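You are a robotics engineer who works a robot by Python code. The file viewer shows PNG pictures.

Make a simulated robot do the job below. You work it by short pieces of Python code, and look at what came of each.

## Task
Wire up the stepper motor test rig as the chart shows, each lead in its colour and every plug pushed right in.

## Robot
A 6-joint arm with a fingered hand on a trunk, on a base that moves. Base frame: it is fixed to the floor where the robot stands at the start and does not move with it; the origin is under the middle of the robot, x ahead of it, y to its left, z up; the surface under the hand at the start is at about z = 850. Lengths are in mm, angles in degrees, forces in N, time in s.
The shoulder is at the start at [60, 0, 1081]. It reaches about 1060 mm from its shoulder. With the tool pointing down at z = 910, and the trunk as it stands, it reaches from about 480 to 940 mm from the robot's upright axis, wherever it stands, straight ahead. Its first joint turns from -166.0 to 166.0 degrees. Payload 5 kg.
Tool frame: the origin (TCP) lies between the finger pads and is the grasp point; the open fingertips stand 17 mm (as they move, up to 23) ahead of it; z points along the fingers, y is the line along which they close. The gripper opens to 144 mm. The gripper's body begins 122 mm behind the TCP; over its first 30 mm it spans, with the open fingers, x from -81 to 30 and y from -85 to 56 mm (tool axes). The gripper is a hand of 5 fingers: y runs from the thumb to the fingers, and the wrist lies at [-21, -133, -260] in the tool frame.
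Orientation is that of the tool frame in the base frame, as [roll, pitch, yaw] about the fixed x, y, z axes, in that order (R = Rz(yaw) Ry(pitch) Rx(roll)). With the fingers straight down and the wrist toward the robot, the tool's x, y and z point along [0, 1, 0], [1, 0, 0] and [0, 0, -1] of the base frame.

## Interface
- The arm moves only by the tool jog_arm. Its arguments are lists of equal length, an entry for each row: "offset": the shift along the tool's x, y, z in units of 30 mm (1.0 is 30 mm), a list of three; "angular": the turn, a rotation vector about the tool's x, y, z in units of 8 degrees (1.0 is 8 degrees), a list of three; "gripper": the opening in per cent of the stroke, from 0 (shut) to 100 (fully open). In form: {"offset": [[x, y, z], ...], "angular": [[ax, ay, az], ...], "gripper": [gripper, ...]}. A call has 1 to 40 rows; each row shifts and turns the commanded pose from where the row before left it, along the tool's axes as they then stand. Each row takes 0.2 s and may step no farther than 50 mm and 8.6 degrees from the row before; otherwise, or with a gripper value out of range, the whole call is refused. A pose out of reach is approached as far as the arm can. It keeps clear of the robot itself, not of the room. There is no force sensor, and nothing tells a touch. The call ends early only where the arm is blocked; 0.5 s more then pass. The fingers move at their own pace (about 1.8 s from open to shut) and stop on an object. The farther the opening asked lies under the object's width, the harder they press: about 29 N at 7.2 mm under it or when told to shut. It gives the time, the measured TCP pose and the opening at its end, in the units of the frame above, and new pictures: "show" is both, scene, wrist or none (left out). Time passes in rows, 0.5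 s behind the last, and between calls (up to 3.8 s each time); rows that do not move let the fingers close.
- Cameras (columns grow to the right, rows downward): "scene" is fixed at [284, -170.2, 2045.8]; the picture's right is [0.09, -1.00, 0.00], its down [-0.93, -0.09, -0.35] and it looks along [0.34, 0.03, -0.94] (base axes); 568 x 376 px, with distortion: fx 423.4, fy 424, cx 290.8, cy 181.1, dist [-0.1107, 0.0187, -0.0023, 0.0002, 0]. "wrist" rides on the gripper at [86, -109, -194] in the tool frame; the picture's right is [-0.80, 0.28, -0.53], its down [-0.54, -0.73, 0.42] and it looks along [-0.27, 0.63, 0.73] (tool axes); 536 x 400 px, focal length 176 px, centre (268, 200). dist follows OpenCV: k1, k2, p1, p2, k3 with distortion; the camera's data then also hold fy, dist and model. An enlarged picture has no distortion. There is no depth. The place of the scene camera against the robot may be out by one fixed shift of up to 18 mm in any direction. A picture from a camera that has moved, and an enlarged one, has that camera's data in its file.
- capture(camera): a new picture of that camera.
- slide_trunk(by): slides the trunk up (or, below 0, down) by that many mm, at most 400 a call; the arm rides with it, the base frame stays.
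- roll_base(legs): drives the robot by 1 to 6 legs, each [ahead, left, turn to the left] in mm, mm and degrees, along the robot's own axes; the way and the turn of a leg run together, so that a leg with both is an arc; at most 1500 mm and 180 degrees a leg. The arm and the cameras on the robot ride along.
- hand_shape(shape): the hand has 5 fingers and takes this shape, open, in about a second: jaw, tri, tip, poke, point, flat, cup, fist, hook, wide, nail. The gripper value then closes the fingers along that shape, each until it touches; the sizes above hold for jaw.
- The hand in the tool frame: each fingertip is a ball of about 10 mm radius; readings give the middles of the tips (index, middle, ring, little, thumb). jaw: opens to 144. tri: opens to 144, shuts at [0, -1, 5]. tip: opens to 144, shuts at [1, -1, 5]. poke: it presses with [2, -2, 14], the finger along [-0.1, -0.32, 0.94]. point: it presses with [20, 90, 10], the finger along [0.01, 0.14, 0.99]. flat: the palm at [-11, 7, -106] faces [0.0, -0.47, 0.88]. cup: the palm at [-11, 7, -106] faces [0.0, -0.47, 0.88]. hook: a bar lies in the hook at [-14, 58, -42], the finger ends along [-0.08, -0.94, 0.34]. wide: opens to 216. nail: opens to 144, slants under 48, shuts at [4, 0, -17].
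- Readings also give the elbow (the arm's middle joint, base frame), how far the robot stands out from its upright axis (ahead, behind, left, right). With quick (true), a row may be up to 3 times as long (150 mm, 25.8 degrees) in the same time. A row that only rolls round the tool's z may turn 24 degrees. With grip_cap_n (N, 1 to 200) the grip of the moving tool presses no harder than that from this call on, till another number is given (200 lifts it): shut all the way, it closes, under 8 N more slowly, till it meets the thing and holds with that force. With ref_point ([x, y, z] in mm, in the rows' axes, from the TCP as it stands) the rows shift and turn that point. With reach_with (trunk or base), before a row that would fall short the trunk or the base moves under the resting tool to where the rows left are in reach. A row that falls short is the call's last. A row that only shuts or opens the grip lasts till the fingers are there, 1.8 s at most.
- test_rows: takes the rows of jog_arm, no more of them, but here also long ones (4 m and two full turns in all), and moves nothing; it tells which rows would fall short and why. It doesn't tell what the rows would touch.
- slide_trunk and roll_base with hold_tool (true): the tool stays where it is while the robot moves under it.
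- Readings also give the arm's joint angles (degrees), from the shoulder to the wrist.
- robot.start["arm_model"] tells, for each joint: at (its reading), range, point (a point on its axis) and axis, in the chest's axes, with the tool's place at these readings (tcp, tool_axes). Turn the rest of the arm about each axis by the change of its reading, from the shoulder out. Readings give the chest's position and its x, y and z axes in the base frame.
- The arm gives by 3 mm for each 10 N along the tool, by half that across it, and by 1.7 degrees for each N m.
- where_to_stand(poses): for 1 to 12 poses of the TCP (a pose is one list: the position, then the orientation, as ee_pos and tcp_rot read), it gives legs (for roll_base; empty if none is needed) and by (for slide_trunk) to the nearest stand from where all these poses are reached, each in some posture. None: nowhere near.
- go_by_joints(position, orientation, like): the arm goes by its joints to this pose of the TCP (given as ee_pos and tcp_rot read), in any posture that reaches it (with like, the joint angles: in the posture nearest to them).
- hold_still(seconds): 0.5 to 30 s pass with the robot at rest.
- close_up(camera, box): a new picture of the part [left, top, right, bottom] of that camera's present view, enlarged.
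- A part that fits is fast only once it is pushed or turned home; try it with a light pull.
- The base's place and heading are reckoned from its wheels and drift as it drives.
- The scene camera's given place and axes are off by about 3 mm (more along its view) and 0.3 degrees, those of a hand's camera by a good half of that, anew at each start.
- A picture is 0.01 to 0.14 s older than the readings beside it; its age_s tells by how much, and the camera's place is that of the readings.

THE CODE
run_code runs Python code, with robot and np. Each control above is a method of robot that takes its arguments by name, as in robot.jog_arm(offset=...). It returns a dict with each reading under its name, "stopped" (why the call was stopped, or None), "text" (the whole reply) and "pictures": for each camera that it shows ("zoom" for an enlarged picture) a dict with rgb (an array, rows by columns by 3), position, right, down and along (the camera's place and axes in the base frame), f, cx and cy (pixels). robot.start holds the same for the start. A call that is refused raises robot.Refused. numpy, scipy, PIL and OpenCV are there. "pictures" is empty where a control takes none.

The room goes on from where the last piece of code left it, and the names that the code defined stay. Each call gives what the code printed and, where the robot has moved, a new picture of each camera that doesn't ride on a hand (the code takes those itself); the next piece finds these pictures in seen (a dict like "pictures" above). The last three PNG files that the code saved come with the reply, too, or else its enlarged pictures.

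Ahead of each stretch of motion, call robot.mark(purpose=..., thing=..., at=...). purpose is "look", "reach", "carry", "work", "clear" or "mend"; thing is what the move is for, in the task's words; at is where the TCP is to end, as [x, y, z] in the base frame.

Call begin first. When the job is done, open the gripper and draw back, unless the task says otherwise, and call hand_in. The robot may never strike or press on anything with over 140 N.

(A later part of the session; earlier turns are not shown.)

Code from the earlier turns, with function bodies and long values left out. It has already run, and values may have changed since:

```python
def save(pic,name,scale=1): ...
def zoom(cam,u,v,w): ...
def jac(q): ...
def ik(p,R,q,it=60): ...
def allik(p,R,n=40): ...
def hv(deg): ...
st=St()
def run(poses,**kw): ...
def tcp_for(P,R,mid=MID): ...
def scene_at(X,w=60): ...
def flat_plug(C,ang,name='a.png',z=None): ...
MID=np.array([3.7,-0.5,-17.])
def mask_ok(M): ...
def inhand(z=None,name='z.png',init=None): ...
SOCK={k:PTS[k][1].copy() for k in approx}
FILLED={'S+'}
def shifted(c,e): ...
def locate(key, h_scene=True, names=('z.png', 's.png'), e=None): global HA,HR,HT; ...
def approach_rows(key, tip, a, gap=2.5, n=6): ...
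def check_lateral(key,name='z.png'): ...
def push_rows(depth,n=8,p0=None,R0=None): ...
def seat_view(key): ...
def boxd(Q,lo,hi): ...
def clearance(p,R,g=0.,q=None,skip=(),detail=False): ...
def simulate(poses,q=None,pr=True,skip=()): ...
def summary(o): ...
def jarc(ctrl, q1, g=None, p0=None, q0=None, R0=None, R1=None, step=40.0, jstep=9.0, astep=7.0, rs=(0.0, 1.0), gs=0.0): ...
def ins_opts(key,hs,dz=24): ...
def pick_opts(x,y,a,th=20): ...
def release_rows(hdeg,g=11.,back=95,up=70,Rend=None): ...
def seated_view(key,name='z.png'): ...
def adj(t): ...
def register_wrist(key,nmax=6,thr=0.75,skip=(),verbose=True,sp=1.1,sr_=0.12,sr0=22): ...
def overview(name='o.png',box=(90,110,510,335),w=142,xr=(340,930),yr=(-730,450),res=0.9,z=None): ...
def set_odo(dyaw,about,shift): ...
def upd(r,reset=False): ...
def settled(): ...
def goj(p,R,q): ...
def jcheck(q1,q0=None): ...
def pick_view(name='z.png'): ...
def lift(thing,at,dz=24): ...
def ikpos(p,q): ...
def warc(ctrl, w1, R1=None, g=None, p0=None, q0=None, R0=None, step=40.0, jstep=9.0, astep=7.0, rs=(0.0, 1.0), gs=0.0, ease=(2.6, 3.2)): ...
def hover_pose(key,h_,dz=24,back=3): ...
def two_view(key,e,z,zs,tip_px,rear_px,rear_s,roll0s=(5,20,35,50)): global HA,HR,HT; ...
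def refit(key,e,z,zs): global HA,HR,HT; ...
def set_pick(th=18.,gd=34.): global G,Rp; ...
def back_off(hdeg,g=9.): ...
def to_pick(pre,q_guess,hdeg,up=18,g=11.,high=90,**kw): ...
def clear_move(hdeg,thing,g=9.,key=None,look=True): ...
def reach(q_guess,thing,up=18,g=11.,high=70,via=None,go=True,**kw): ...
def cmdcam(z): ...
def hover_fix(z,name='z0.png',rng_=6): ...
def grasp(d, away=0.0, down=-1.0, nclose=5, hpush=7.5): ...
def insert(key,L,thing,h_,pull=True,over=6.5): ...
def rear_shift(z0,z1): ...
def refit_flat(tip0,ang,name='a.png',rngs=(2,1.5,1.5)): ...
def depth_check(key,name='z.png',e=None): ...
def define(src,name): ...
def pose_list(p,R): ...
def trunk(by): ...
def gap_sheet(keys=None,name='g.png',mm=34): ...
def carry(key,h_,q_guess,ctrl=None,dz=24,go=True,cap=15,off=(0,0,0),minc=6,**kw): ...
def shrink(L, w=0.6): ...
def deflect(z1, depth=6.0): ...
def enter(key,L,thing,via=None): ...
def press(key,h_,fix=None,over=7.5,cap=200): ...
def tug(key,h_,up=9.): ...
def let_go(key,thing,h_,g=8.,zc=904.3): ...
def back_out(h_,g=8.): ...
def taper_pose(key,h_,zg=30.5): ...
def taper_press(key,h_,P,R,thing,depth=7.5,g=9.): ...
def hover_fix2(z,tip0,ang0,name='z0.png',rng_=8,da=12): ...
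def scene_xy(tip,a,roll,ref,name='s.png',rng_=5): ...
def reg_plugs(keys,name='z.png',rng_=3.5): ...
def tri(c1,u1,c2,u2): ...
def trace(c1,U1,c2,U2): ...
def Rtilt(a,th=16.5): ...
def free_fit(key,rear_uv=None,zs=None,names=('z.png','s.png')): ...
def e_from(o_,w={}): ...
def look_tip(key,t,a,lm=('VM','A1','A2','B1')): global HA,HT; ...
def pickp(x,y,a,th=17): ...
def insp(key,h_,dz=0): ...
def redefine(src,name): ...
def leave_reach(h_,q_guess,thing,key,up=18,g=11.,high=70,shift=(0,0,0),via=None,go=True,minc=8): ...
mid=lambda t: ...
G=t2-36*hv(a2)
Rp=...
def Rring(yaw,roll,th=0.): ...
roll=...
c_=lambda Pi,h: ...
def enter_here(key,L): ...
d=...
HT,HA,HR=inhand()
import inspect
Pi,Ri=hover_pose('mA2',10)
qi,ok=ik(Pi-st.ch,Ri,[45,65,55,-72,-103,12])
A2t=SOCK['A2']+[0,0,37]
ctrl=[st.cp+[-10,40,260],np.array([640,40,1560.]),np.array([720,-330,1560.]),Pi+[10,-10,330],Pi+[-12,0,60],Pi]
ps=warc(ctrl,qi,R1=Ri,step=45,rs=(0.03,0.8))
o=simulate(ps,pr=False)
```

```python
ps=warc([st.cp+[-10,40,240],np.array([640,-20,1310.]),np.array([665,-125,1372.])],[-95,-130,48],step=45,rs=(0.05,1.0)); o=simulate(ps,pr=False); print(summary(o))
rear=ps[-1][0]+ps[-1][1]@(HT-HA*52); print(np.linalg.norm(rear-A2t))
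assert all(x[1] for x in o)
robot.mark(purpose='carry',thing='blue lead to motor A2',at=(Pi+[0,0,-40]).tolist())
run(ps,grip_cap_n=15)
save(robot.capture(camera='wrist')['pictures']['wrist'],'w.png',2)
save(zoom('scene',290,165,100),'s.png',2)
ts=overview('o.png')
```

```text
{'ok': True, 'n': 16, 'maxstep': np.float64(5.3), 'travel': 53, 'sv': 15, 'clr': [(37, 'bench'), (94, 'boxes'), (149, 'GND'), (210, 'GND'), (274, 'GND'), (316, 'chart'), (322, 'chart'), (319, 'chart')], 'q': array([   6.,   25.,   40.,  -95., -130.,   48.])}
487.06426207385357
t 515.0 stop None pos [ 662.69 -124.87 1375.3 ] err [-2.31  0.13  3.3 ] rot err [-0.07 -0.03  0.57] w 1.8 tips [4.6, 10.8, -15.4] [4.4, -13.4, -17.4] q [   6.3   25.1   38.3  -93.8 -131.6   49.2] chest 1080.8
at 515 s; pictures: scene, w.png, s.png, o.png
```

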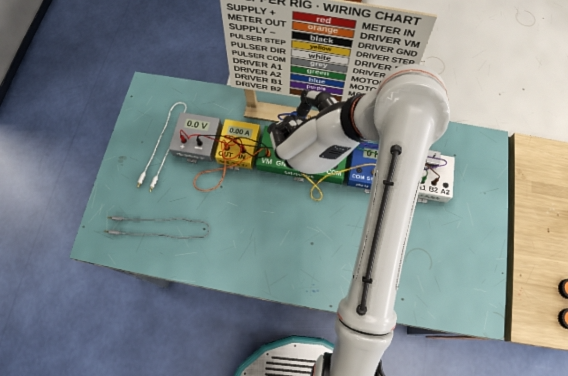

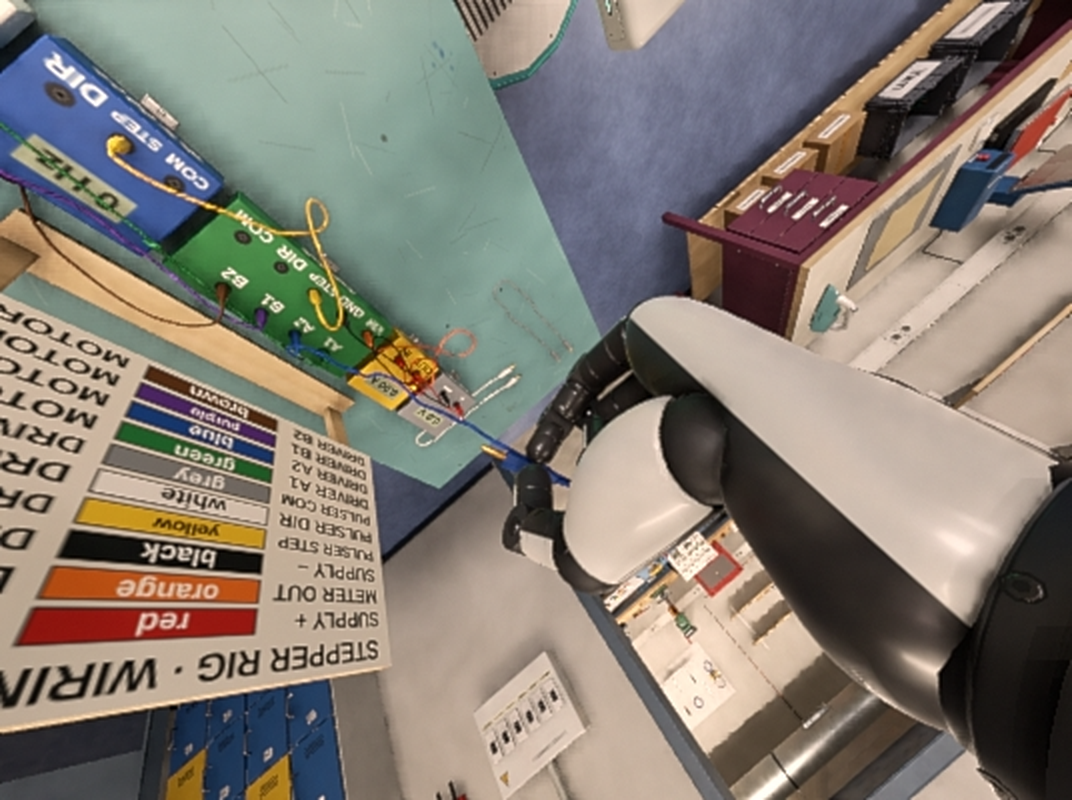

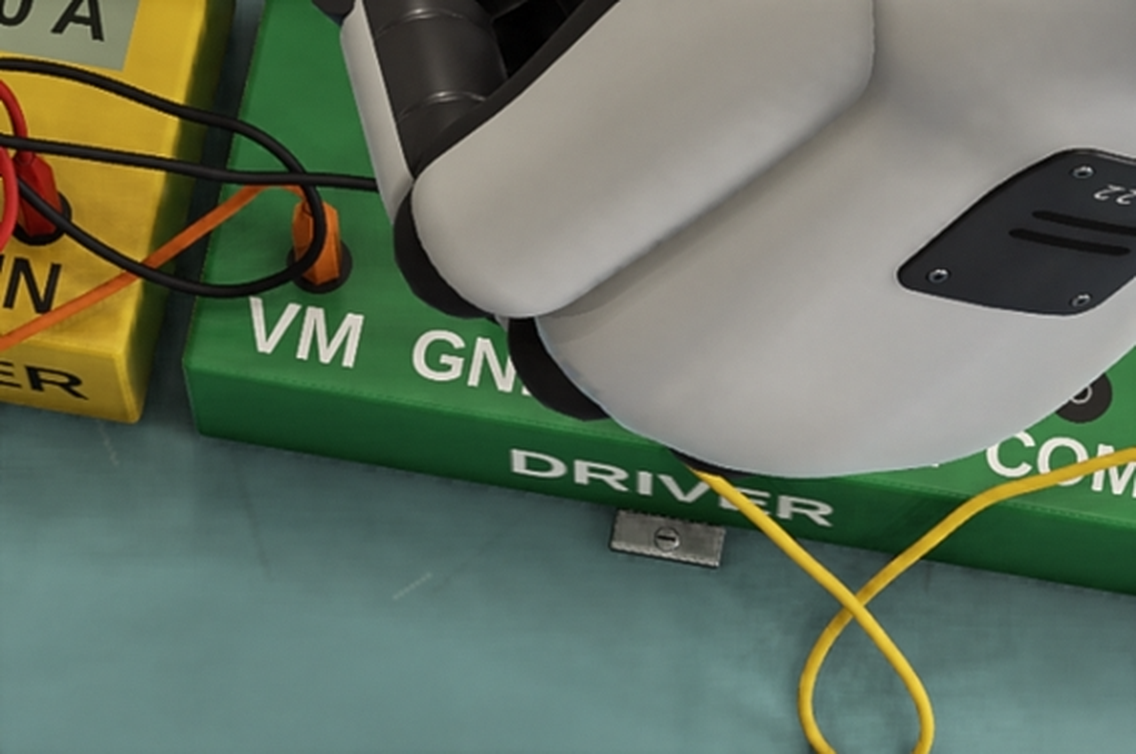

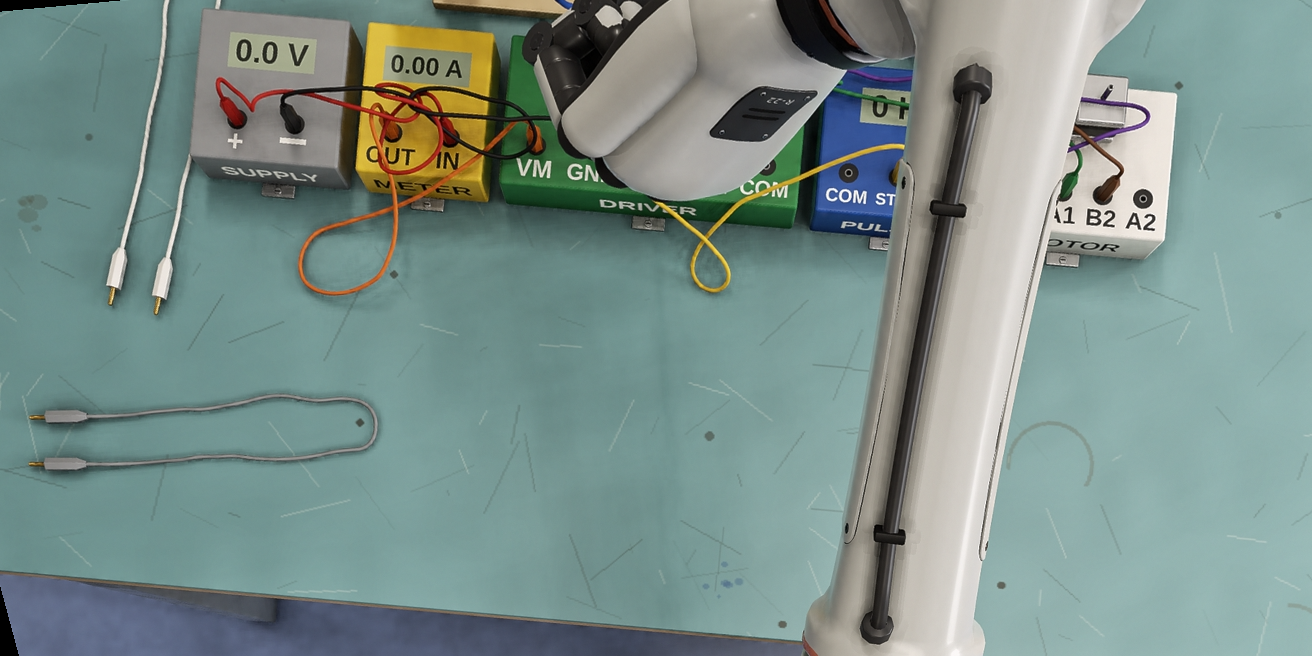

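```python
t_,a_,r_=inhand()
save(zoom('wrist',165,175,70),'z2.png',2)
print(HT,HA,HR)
```

```text
in hand: score 2088 tip [36.38  0.74  1.48] a [0.957, 0.019, 0.289] theta 16.8 roll 37.2 grip at 33.5
[36.08  0.4   1.86] [0.95 0.03 0.3 ] 27.846679500904294
at 515 s; pictures: z.png, z2.png
```

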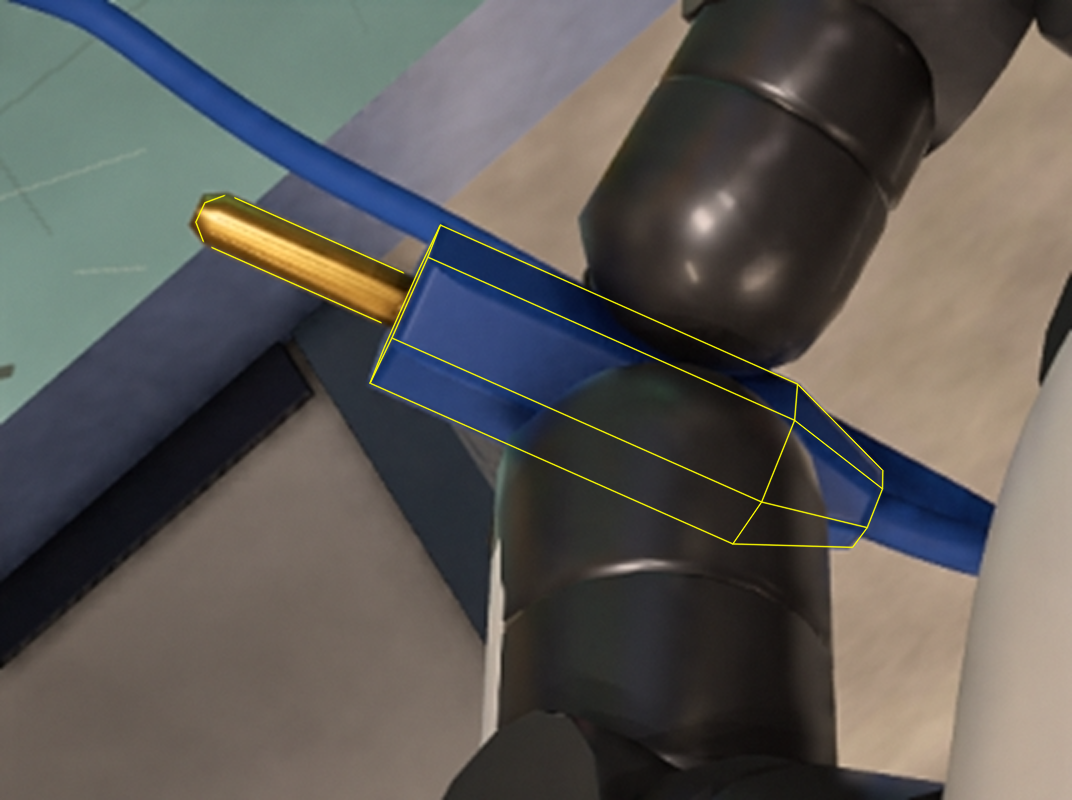

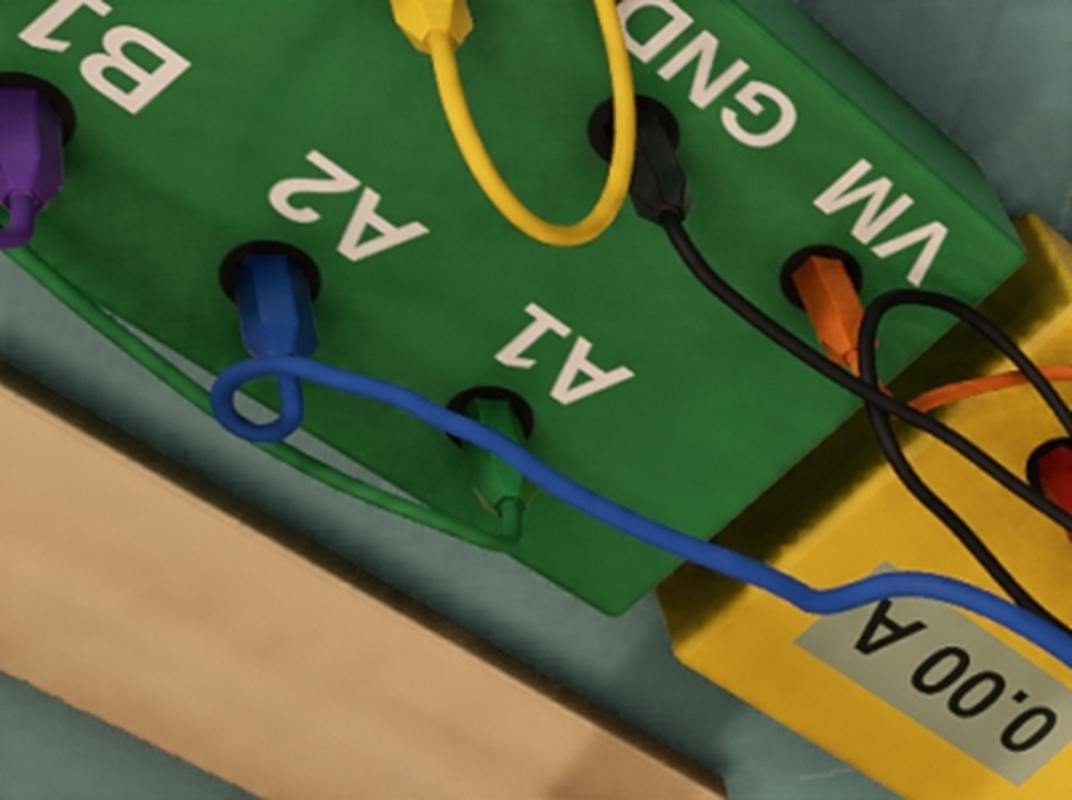

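```python
HT,HA,HR=t_,a_,r_
cf=lambda Pi,h:[np.array([705,-300,1410.]),Pi+[25,20,300],Pi+[-8,0,60]]
carry('mA2',10,[45,65,55,-72,-103,12],ctrl=cf,off=(0,-2,0),go=False,step=45,rs=(0.0,0.7))
print([round(np.linalg.norm(p+R@(HT-HA*52)-A2t)) for p,R,g in st.ps])
if max(np.linalg.norm(p+R@(HT-HA*52)-A2t) for p,R,g in st.ps)<505:
    if carry('mA2',10,[45,65,55,-72,-103,12],ctrl=cf,off=(0,-2,0),go=True,step=45,rs=(0.0,0.7)):
        LW,LB=locate('mA2')
```

```text
seated: {'boxes': (np.float64(8.0), 6), 'mB2': (np.float64(9.1), 6)} [  46.   66.   55.  -71. -104.   12.]
{'ok': True, 'n': 19, 'maxstep': np.float64(4.4), 'travel': 63, 'sv': 28, 'clr': [(314, 'chart'), (295, 'chart'), (271, 'chart'), (247, 'chart'), (225, 'chart'), (206, 'chart'), (179, 'stepper'), (110, 'stepper'), (53, 'stepper'), (23, 'mB2')], 'q': array([  46.,   62.,   55.,  -71., -105.,   15.])}
NOT RUN
[488, 490, 490, 489, 487, 485, 483, 480, 477, 475, 473, 471, 469, 468, 467, 466, 464, 463, 462]
seated: {'boxes': (np.float64(8.0), 6), 'mB2': (np.float64(9.1), 6)} [  46.   66.   55.  -71. -104.   12.]
{'ok': True, 'n': 19, 'maxstep': np.float64(4.4), 'travel': 63, 'sv': 28, 'clr': [(314, 'chart'), (295, 'chart'), (271, 'chart'), (247, 'chart'), (225, 'chart'), (206, 'chart'), (179, 'stepper'), (110, 'stepper'), (53, 'stepper'), (23, 'mB2')], 'q': array([  46.,   62.,   55.,  -71., -105.,   15.])}
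t 520.0 stop None pos [ 738.37 -562.73  965.1 ] err [-1.04  0.2   4.74] rot err [ 0.15 -0.09  0.12] w 1.9 tips [4.6, 10.8, -15.4] [2.8, -13.1, -17.4] q [  46.3   61.5   55.8  -70.9 -105.4   15.3] chest 1080.4
register [('mA2', 0.98), ('PDIR', 0.92), ('PCOM', 0.88), ('COM', 0.95), ('DIR', 0.92)] e [ 0.02  2.59 -0.42 -0.13 -0.01  0.04] sd [0.64 0.32 0.39] max res 0.05
in hand: score 2339 tip [35.91  0.92  1.87] a [0.957, 0.021, 0.289] theta 16.8 roll 34.8 grip at 33.2
wrist only: tip-socket [-3.77  0.19 28.35] axis [0.001, 0.007, -1.0]
scene: depth shift -2.8 score 520 median 276
both: tip-socket [-5.6  -1.3  27.89] axis [0.007, 0.012, -1.0] tool [36.97 -0.21  0.03]
true tool - commanded [-1.32  2.33  4.03] [ 0.26 -0.05  0.37]
at 520 s; pictures: scene, w.png, z.png, s.png
```

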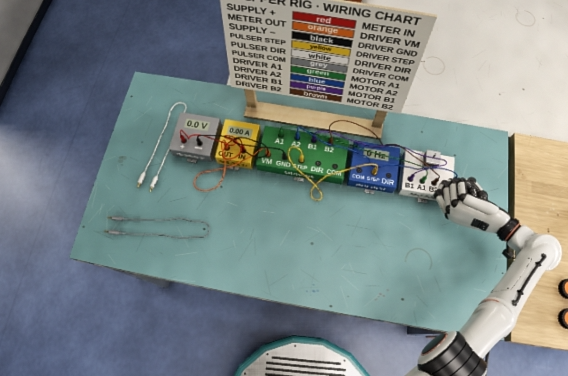

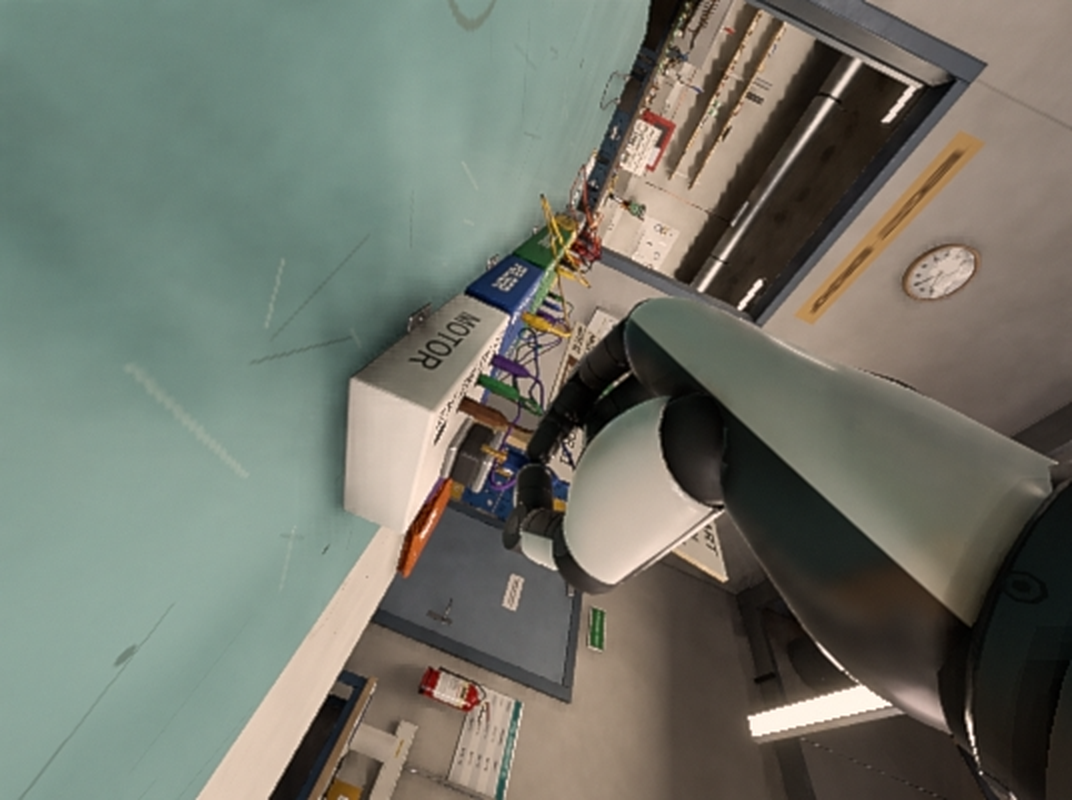

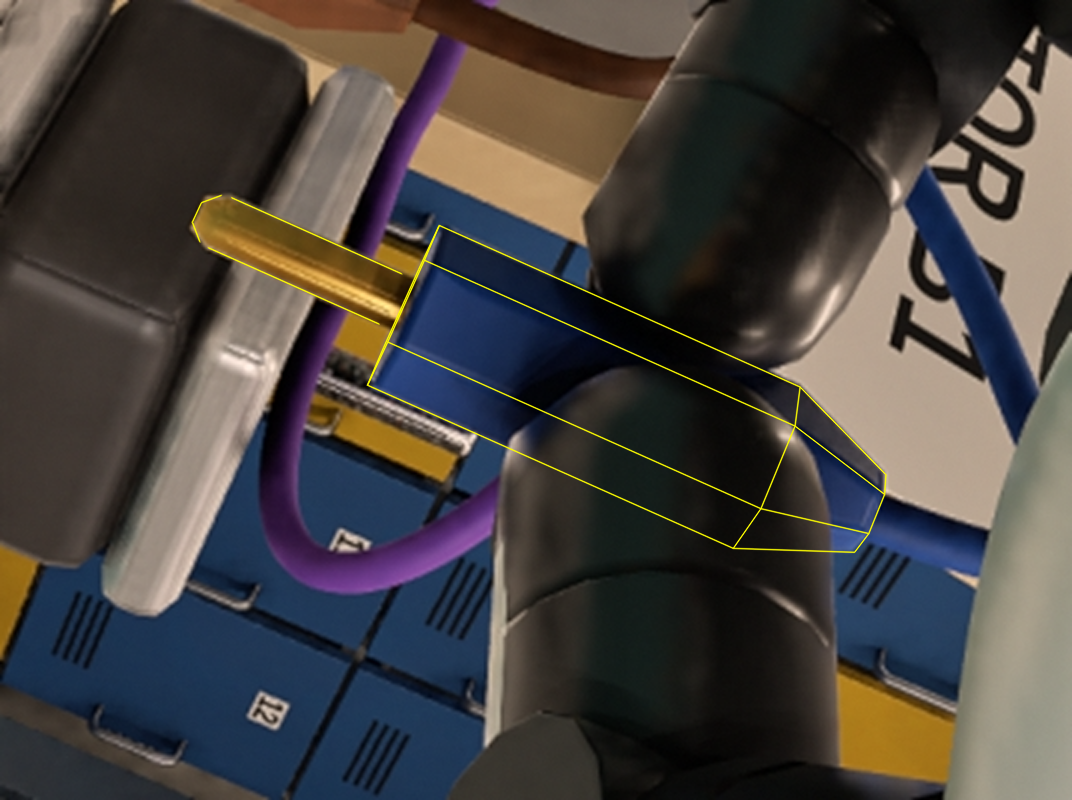

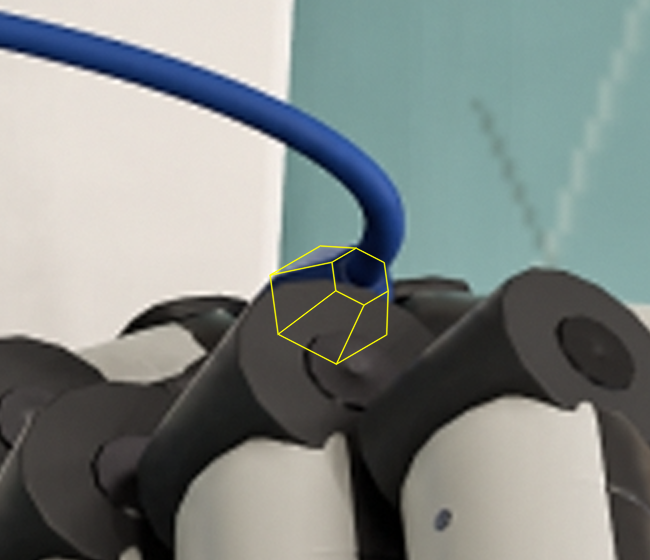

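```python
o_=reg_plugs(['mB2','mA1','mB1','PSTEP']); e=e_from(o_); print(e)
LW2,_=locate('mA2',h_scene=False,e=e)
print(LW[0]-SOCK['mA2'],LW2[0]-SOCK['mA2'])
```

```text
mB2 n [-0.7   0.72  0.  ] seen off: side -1.83 up -0.56 score 3028
mA1 n [-0.75  0.66  0.  ] seen off: side -1.66 up -0.48 score 4094
mB1 n [-0.79  0.61  0.  ] seen off: side -1.41 up -0.46 score 3533
PSTEP n [-0.87  0.49  0.  ] seen off: side -1.24 up -0.25 score 3583
[-0.35  2.03  0.47  0.    0.    0.  ]
in hand: score 2281 tip [36.06  0.69  1.48] a [0.959, 0.017, 0.284] theta 16.5 roll 34.8 grip at 33.2
wrist only: tip-socket [-4.61 -0.58 28.92] axis [-0.004, -0.0, -1.0]
true tool - commanded [-1.8   1.95  4.63] [ 0.13 -0.05  0.42]
[-3.77  0.19 28.35] [-4.61 -0.58 28.92]
at 520 s; pictures: z.png, s.png
```

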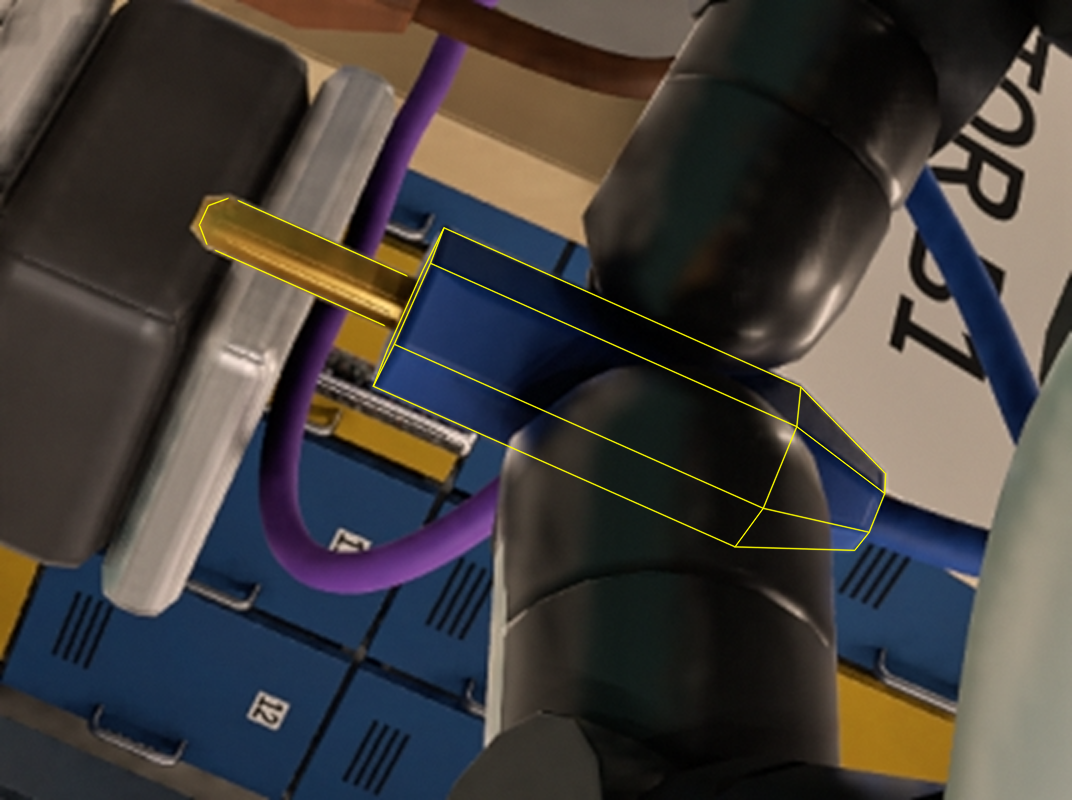

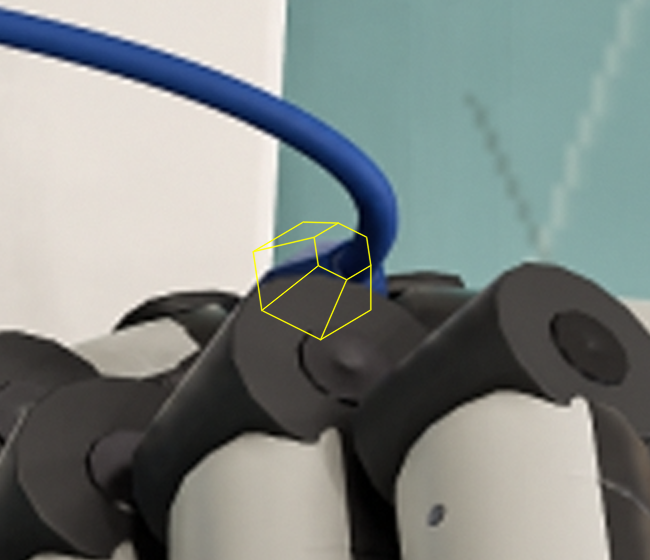

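```python
LS=shrink(LW2); print(LS[0]-SOCK['mA2'],LS[1])
tipm=0.6*LS[0]+0.4*(SOCK['mA2']+[-5.4,-1.15,28.5]); print(tipm-SOCK['mA2'])
ok=enter('mA2',(tipm,LS[1]),'blue plug into motor A2',short=False); print(ok)
save(zoom('wrist',250,230,70),'z1.png',2)
```

```text
depth off nominal 2.63; depth off nominal 1.78; 
[-5.84 -1.56 29.  ] [-0.02 -0.01 -1.  ]
[-5.67 -1.4  28.8 ]
t 522.5 stop None pos [ 745.56 -561.41  929.4 ] err [1.02 0.46 4.17] rot err [-0.2   0.    0.42] w 2.3 tips [4.6, 10.8, -15.4] [2.8, -13.1, -17.4] q [  45.9   66.    53.   -70.1 -105.    12.9] chest 1080.3
settled [ 745.36 -560.43  928.7 ] err [0.82 1.44 3.47] rot err [-0.17 -0.    0.5 ]
hand lag -0.3 plug shift 1.0 -> pin in by 5.8 | give tip,rear,axial [-1.46  0.14  1.27] fix [-0.91  1.15  0.  ]
True
at 522 s; pictures: scene, z1.png
```

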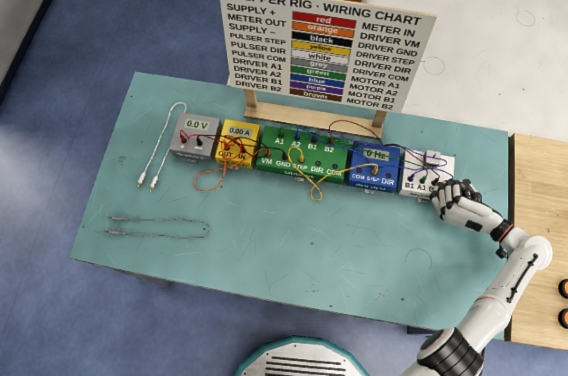

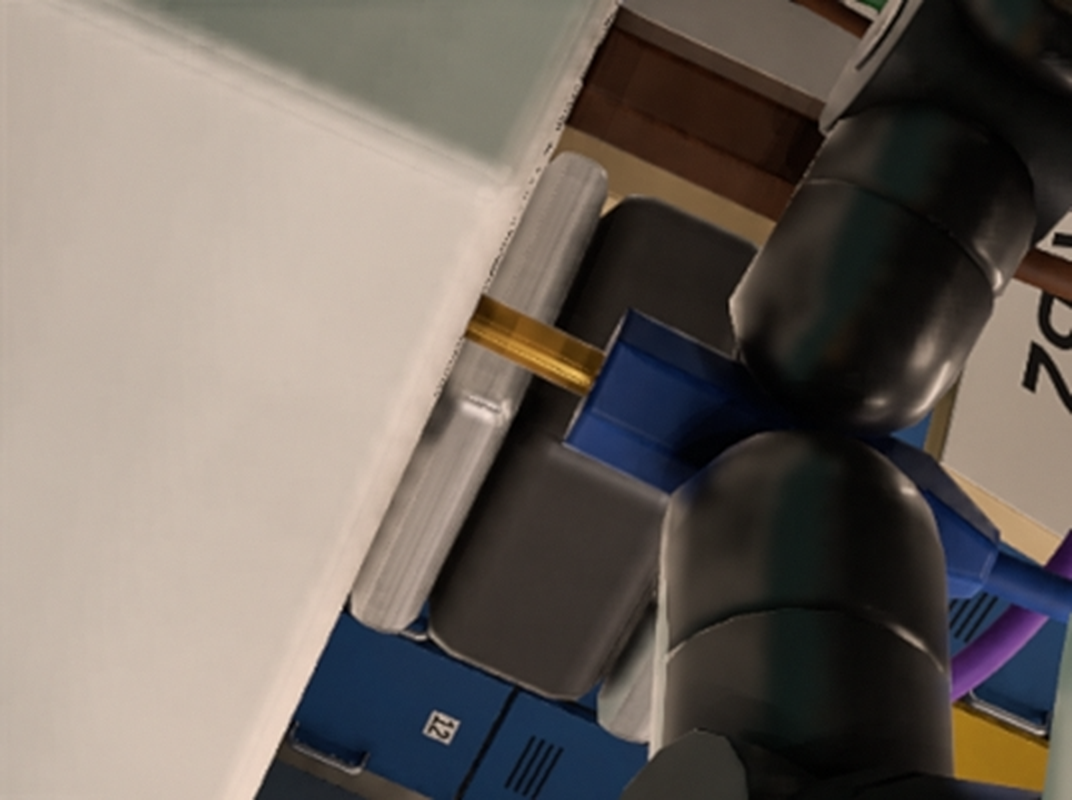

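```python
press('mA2',10); tug('mA2',10,up=10)
```

```text
t 524.2 stop None pos [ 745.06 -560.11  917.6 ] err [1.92 0.69 9.37] rot err [-0.13 -0.29  0.32] w 0.5 tips [5.6, 12.2, -15.3] [1.5, -12.5, -17.8] q [  45.9   67.1   52.9  -70.1 -104.6   11.6] chest 1079.7
camera height corrected by 1.3
camera [ 560.51 -699.84  890.65] px/mm at plug 14.4
t 525.5 stop None pos [ 744.76 -559.11  923.2 ] err [1.22 1.62 4.97] rot err [-0.26 -0.22  0.44] w 1.1 tips [5.4, 11.3, -14.7] [4.6, -14.3, -17.4] q [  45.9   65.9   54.2  -70.2 -104.6   11.4] chest 1080.6
camera height corrected by 1.1
camera [ 559.31 -699.54  895.75] px/mm at plug 14.4
at 525 s; pictures: scene, z2.png, z.png
```

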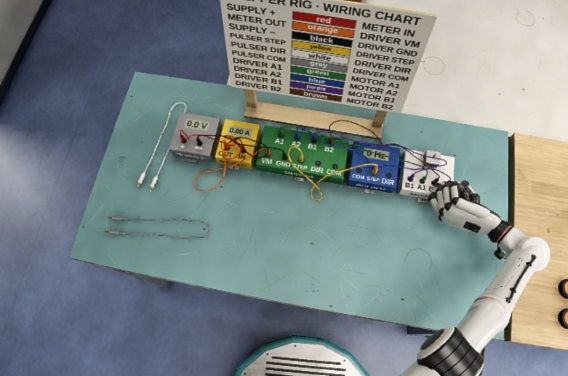

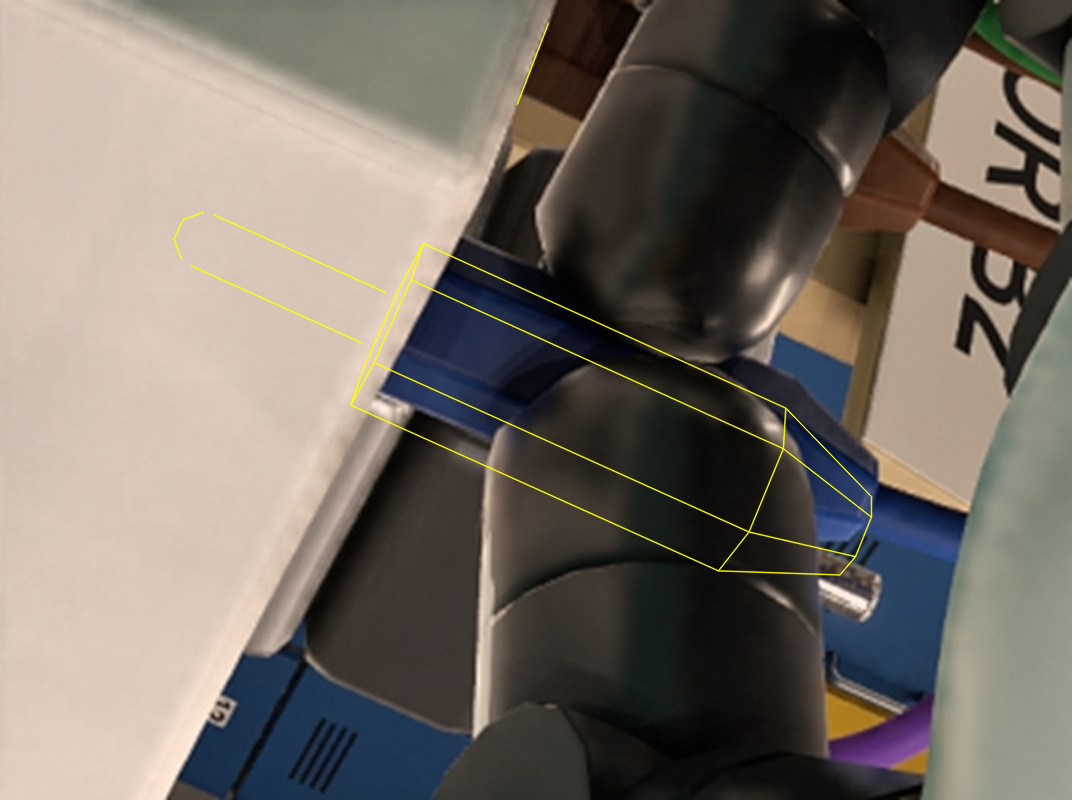

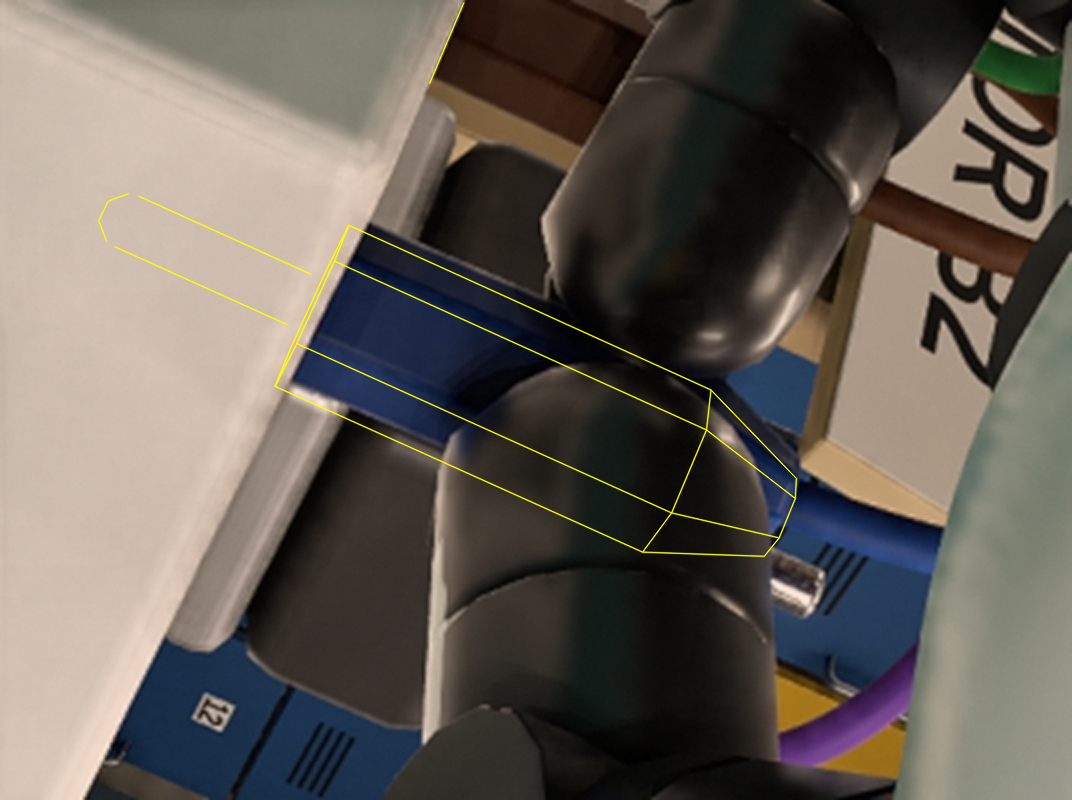

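```python
let_go('mA2','blue plug in motor A2',10)
```

```text
t 527.6 stop None pos [ 744.76 -559.81  932.4 ] err [1.22 0.92 5.05] rot err [-0.21 -0.31  0.33] w 11.9 tips [4.0, 17.1, -15.9] [4.8, -18.0, -16.9] q [  45.9   65.2   54.2  -70.1 -104.8   12.4] chest 1080.7
camera z 904.4714807727082
at 528 s; pictures: scene, g.png
```

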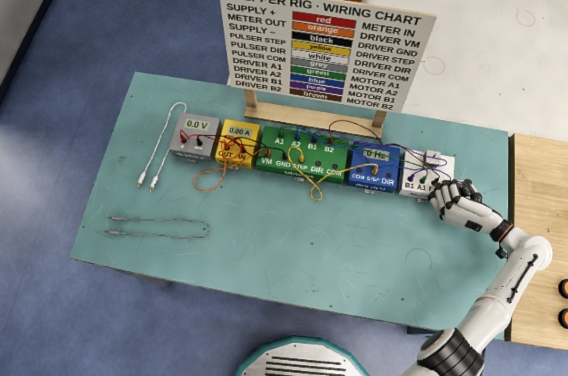

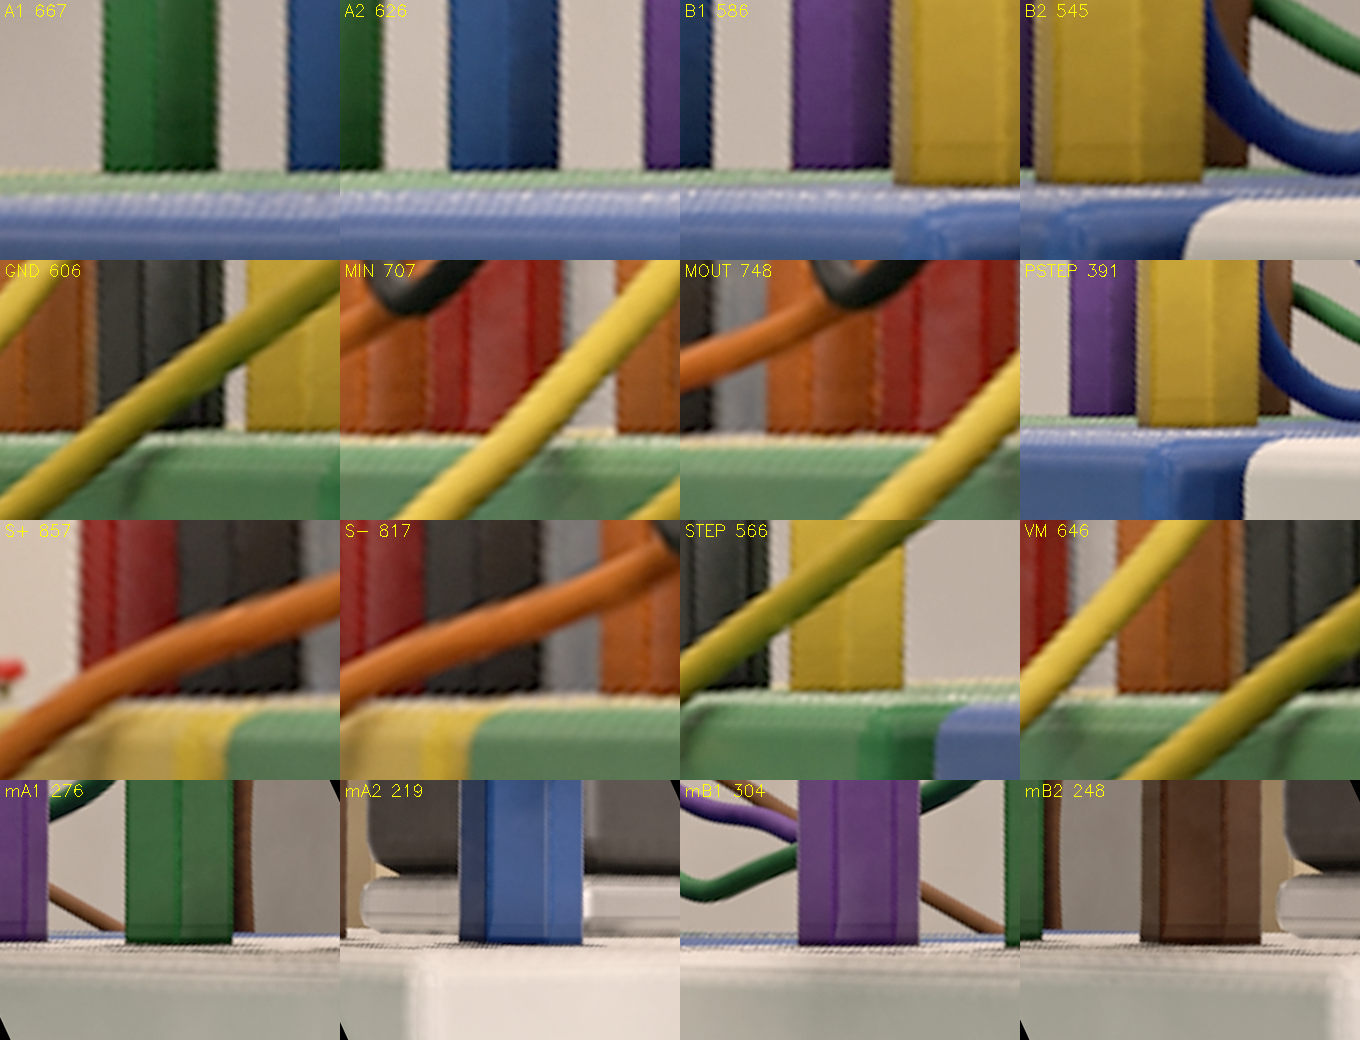

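```python
ts=overview('o.png',box=(90,90,510,335),xr=(440,1000),yr=(-650,480),res=0.8)
```

```text
at 528 s; pictures: o.png
```

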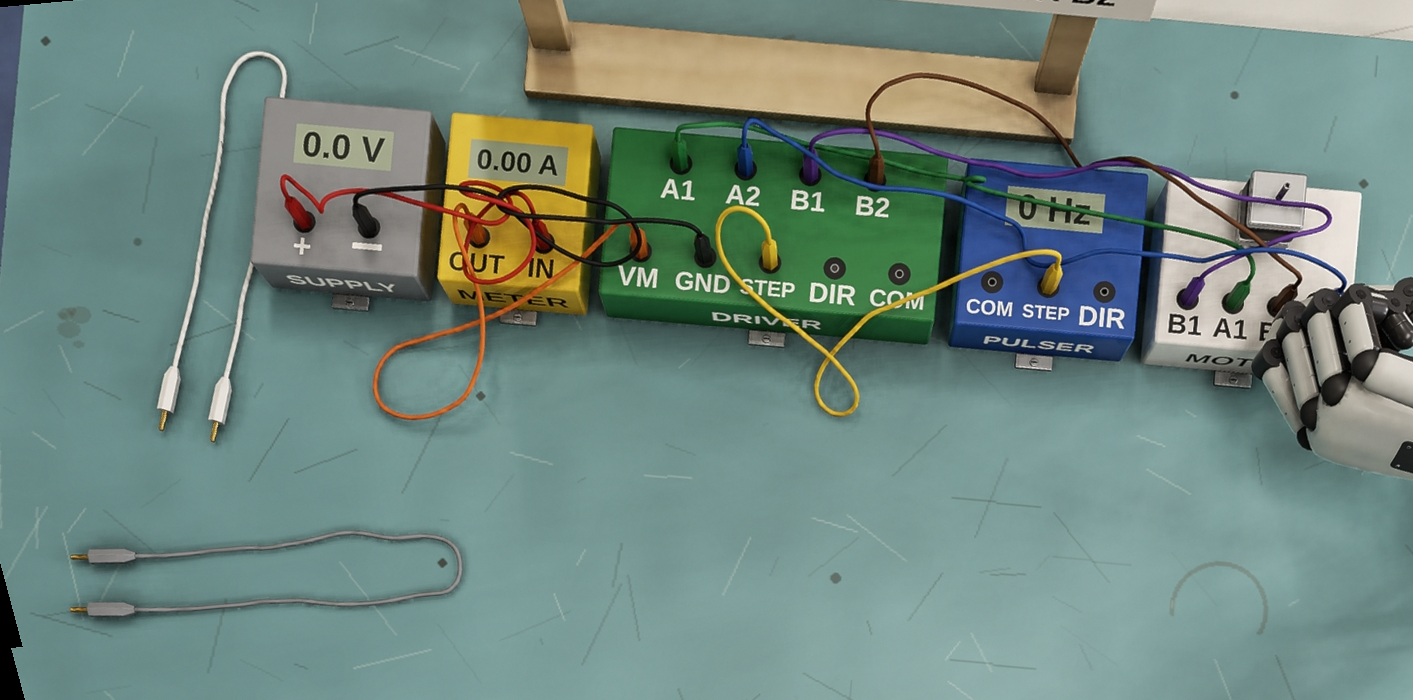

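```python
F0=set(FILLED)
for key,extra in (('DIR',{'COM','PCOM'}),('DIR',set()),('COM',{'DIR'}),('COM',{'PCOM'}),('COM',{'DIR','PCOM'}),('PCOM',{'COM'}),('PCOM',set()),('PDIR',set())):
    FILLED.update(extra); out=[]
    for h_ in (-35,-25,-15,-5,5,10,20):
        p,R=insp(key,h_,-17); d=clearance(p,R,10,detail=True); d={k:v[0] for k,v in d.items() if k not in('boxes',)}
        k=min(d,key=d.get) if d else None; out.append((h_,k,d.get(k)))
    print(key,extra,[(a,b,None if c is None else float(c)) for a,b,c in out]); FILLED.clear(); FILLED.update(F0)
def opts(p,R,ch,n=14):
    return [np.round(q).astype(int).tolist()+[round(np.linalg.svd(jac(q)[2],compute_uv=False)[-1])] for q in allik(p-ch,R,n) if q[2]>0]
for b in ((-40,-100),(-40,-20),(20,-60),(20,20)):
    ch=np.array([b[0]+5,b[1]-4,1081.]); print('BASE',b)
    for nm,(p,R) in dict(G2=pickp(505,393,90),G1=pickp(610,200,105),W2=pickp(680,300,170),W1=pickp(689,335,168),PDIR=insp('PDIR',10),DIR=insp('DIR',0),COM=insp('COM',10),PCOM=insp('PCOM',-25)).items():
        print('  ',nm,opts(p,R,ch))
```

```text
DIR {'PCOM', 'COM'} [(-35, 'STEP', -10.0), (-25, 'STEP', -8.4), (-15, 'STEP', -5.1), (-5, 'COM', -4.5), (5, 'COM', -9.8), (10, 'COM', -10.2), (20, 'COM', -8.3)]
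DIR set() [(-35, 'STEP', -10.0), (-25, 'STEP', -8.4), (-15, 'STEP', -5.1), (-5, 'STEP', 1.6), (5, 'STEP', 8.9), (10, 'STEP', 12.6), (20, 'bench', 16.0)]
COM {'DIR'} [(-35, 'DIR', -10.0), (-25, 'DIR', -8.5), (-15, 'DIR', -5.1), (-5, 'DIR', 1.5), (5, 'DIR', 8.8), (10, 'DIR', 12.5), (20, 'bench', 16.0)]
COM {'PCOM'} [(-35, 'bench', 16.0), (-25, 'bench', 16.0), (-15, 'bench', 16.0), (-5, 'PCOM', 14.1), (5, 'PCOM', 11.5), (10, 'PCOM', 10.0), (20, 'PCOM', 3.3)]
COM {'PCOM', 'DIR'} [(-35, 'DIR', -10.0), (-25, 'DIR', -8.5), (-15, 'DIR', -5.1), (-5, 'DIR', 1.5), (5, 'DIR', 8.8), (10, 'PCOM', 10.0), (20, 'PCOM', 3.3)]
PCOM {'COM'} [(-35, 'COM', -5.1), (-25, 'COM', 3.7), (-15, 'PSTEP', 0.0), (-5, 'PSTEP', -7.4), (5, 'PSTEP', -11.5), (10, 'PSTEP', -11.5), (20, 'PSTEP', -8.9)]
PCOM set() [(-35, 'PSTEP', 14.4), (-25, 'PSTEP', 7.3), (-15, 'PSTEP', 0.0), (-5, 'PSTEP', -7.4), (5, 'PSTEP', -11.5), (10, 'PSTEP', -11.5), (20, 'PSTEP', -8.9)]
PDIR set() [(-35, 'PSTEP', -8.3), (-25, 'PSTEP', -10.0), (-15, 'PSTEP', -8.6), (-5, 'PSTEP', -1.2), (5, 'mB1', 4.3), (10, 'mB1', 4.1), (20, 'mB1', -3.0)]
BASE (-40, -100)
   G2 [[-49, 32, 105, -76, 22, 113, 27], [-49, 32, 105, 115, -22, -56, 27]]
   G1 [[-20, 30, 108, -100, -12, 121, 15], [-20, 30, 108, 73, 12, -65, 15]]
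   W2 []
   W1 []
   PDIR [[42, 61, 63, 49, 100, 126, 66], [42, 61, 63, -69, -100, 7, 61]]
   DIR [[23, 42, 100, 85, 74, 117, 81], [23, 42, 100, -54, -74, -22, 81]]
   COM [[30, 49, 86, 64, 86, 121, 82], [30, 49, 86, -65, -86, -9, 80]]
   PCOM [[26, 38, 107, 113, 61, 110, 71], [26, 38, 107, -34, -61, -37, 71]]
BASE (-40, -20)
   G2 [[-43, 26, 116, -93, 16, 129, 19], [-43, 26, 116, 95, -16, -43, 19]]
   G1 [[-11, 28, 113, 77, 18, -79, 23], [-11, 28, 113, -94, -18, 111, 23]]
   W2 [[-14, 69, 39, -112, -90, 134, 34], [-14, 69, 39, 15, 90, -99, 36]]
   W1 [[-16, 74, 29, 15, 90, -93, 24], [-16, 74, 29, -112, -90, 140, 23]]
   PDIR [[46, 74, 37, -68, -109, 22, 34], [46, 74, 37, 42, 109, 132, 38]]
   DIR [[30, 46, 92, -60, -78, -15, 82], [30, 46, 92, 76, 78, 121, 82]]
   COM [[36, 55, 75, -68, -93, -1, 72], [36, 55, 75, 56, 93, 124, 75]]
   PCOM [[33, 42, 99, -44, -63, -29, 72], [33, 42, 99, 102, 63, 117, 72]]
BASE (20, -60)
   G2 [[-52, 24, 118, -91, 22, 131, 27], [-52, 24, 118, 100, -22, -38, 27]]
   G1 [[-18, 22, 122, 99, 14, -93, 17], [-18, 22, 122, -74, -14, 94, 17]]
   W2 [[-18, 57, 60, -113, -77, 125, 55], [-18, 57, 60, 23, 77, -99, 58]]
   W1 [[-20, 60, 55, -114, -76, 129, 50], [-20, 60, 55, 23, 76, -93, 53]]
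   PDIR [[48, 58, 68, 43, 106, 120, 68], [48, 58, 68, -70, -106, 7, 63]]
   DIR [[30, 38, 107, -56, -79, -23, 86], [30, 38, 107, 79, 79, 112, 86]]
   COM [[36, 45, 93, 59, 92, 115, 85], [36, 45, 93, -67, -92, -10, 83]]
   PCOM [[33, 34, 114, -38, -67, -35, 76], [33, 34, 114, 105, 67, 108, 76]]
BASE (20, 20)
   G2 [[-44, 17, 129, 78, -18, -24, 22], [-44, 17, 129, -110, 18, 147, 22]]
   G1 [[-8, 20, 125, 90, 21, -96, 26], [-8, 20, 125, -80, -21, 94, 26]]
   W2 [[-12, 53, 67, -113, -79, 119, 61], [-12, 53, 67, 22, 79, -106, 64]]
   W1 [[-14, 55, 64, 23, 77, -101, 61], [-14, 55, 64, -113, -77, 122, 58]]
   PDIR [[52, 71, 43, 37, 115, 126, 44], [52, 71, 43, -67, -115, 22, 39]]
   DIR [[37, 42, 98, -62, -84, -16, 86], [37, 42, 98, 69, 84, 116, 86]]
   COM [[42, 52, 81, -69, -98, -2, 74], [42, 52, 81, 51, 98, 118, 78]]
   PCOM [[41, 39, 104, 94, 69, 114, 78], [41, 39, 104, -48, -69, -27, 78]]
at 528 s; pictures: none, as the robot has not moved
```

```python
W1=flat_plug((689,345),168,'a.png'); ftip,fang,froll=flat_plug((680,305),170,'b.png'); set_pick(th=17,gd=36.5); print(G)
P=tcp_for(G,Rp,MID); ch=np.array([15,-64,1081.]); q,ok=ik(P-ch,Rp,[-18,57,60,-113,-77,125]); print(q,ok)
for dy in (0,-14,-20): print(dy,clearance(P+Rp[:,1]*dy,Rp,11,detail=True))
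v=W1[0]-36.5*hv(W1[1])-G; print('neighbour in tool axes',Rp.T@v)
redefine('''
def rollb(ahead,left):
    h0=np.array(st.r['robot x, y, heading']); r=robot.roll_base(legs=[[ahead,left,0]]); cp,cR=st.cp.copy(),st.cR.copy(); upd(r); h1=np.array(r['robot x, y, heading'])
    Rz=Rot.from_rotvec([0,0,np.radians(h1[2]-h0[2])]).as_matrix(); a0=ODO['R']@[h0[0],h0[1],0]+ODO['t']; a1=ODO['R']@[h1[0],h1[1],0]+ODO['t']
    if not r.get('stopped'): st.cp=Rz@(cp-a0)+a1; st.cR=Rz@cR
    else: print(r['text'])
    print('base',h1); rep(); return r
''','rollb')
```

```text
tip [655.12 350.31 856.46] ang 167.9 roll 58.8
tip [646.15 309.74 856.46] ang 167.5 roll 58.6
[681.79 301.85 862.16]
[ -17.8    57.94   58.66 -113.68  -75.9   126.65] True
0 {'bench': (np.float64(-0.0), 6), 'boxes': (np.float64(9.7), 16)}
-14 {'bench': (np.float64(-0.0), 6), 'boxes': (np.float64(8.2), 16), 'S+': (np.float64(22.6), 20)}
-20 {'bench': (np.float64(-0.0), 6), 'boxes': (np.float64(9.0), 16), 'S+': (np.float64(22.5), 20)}
neighbour in tool axes [-1.66 41.78  5.45]
at 528 s; pictures: a.png, b.png
```

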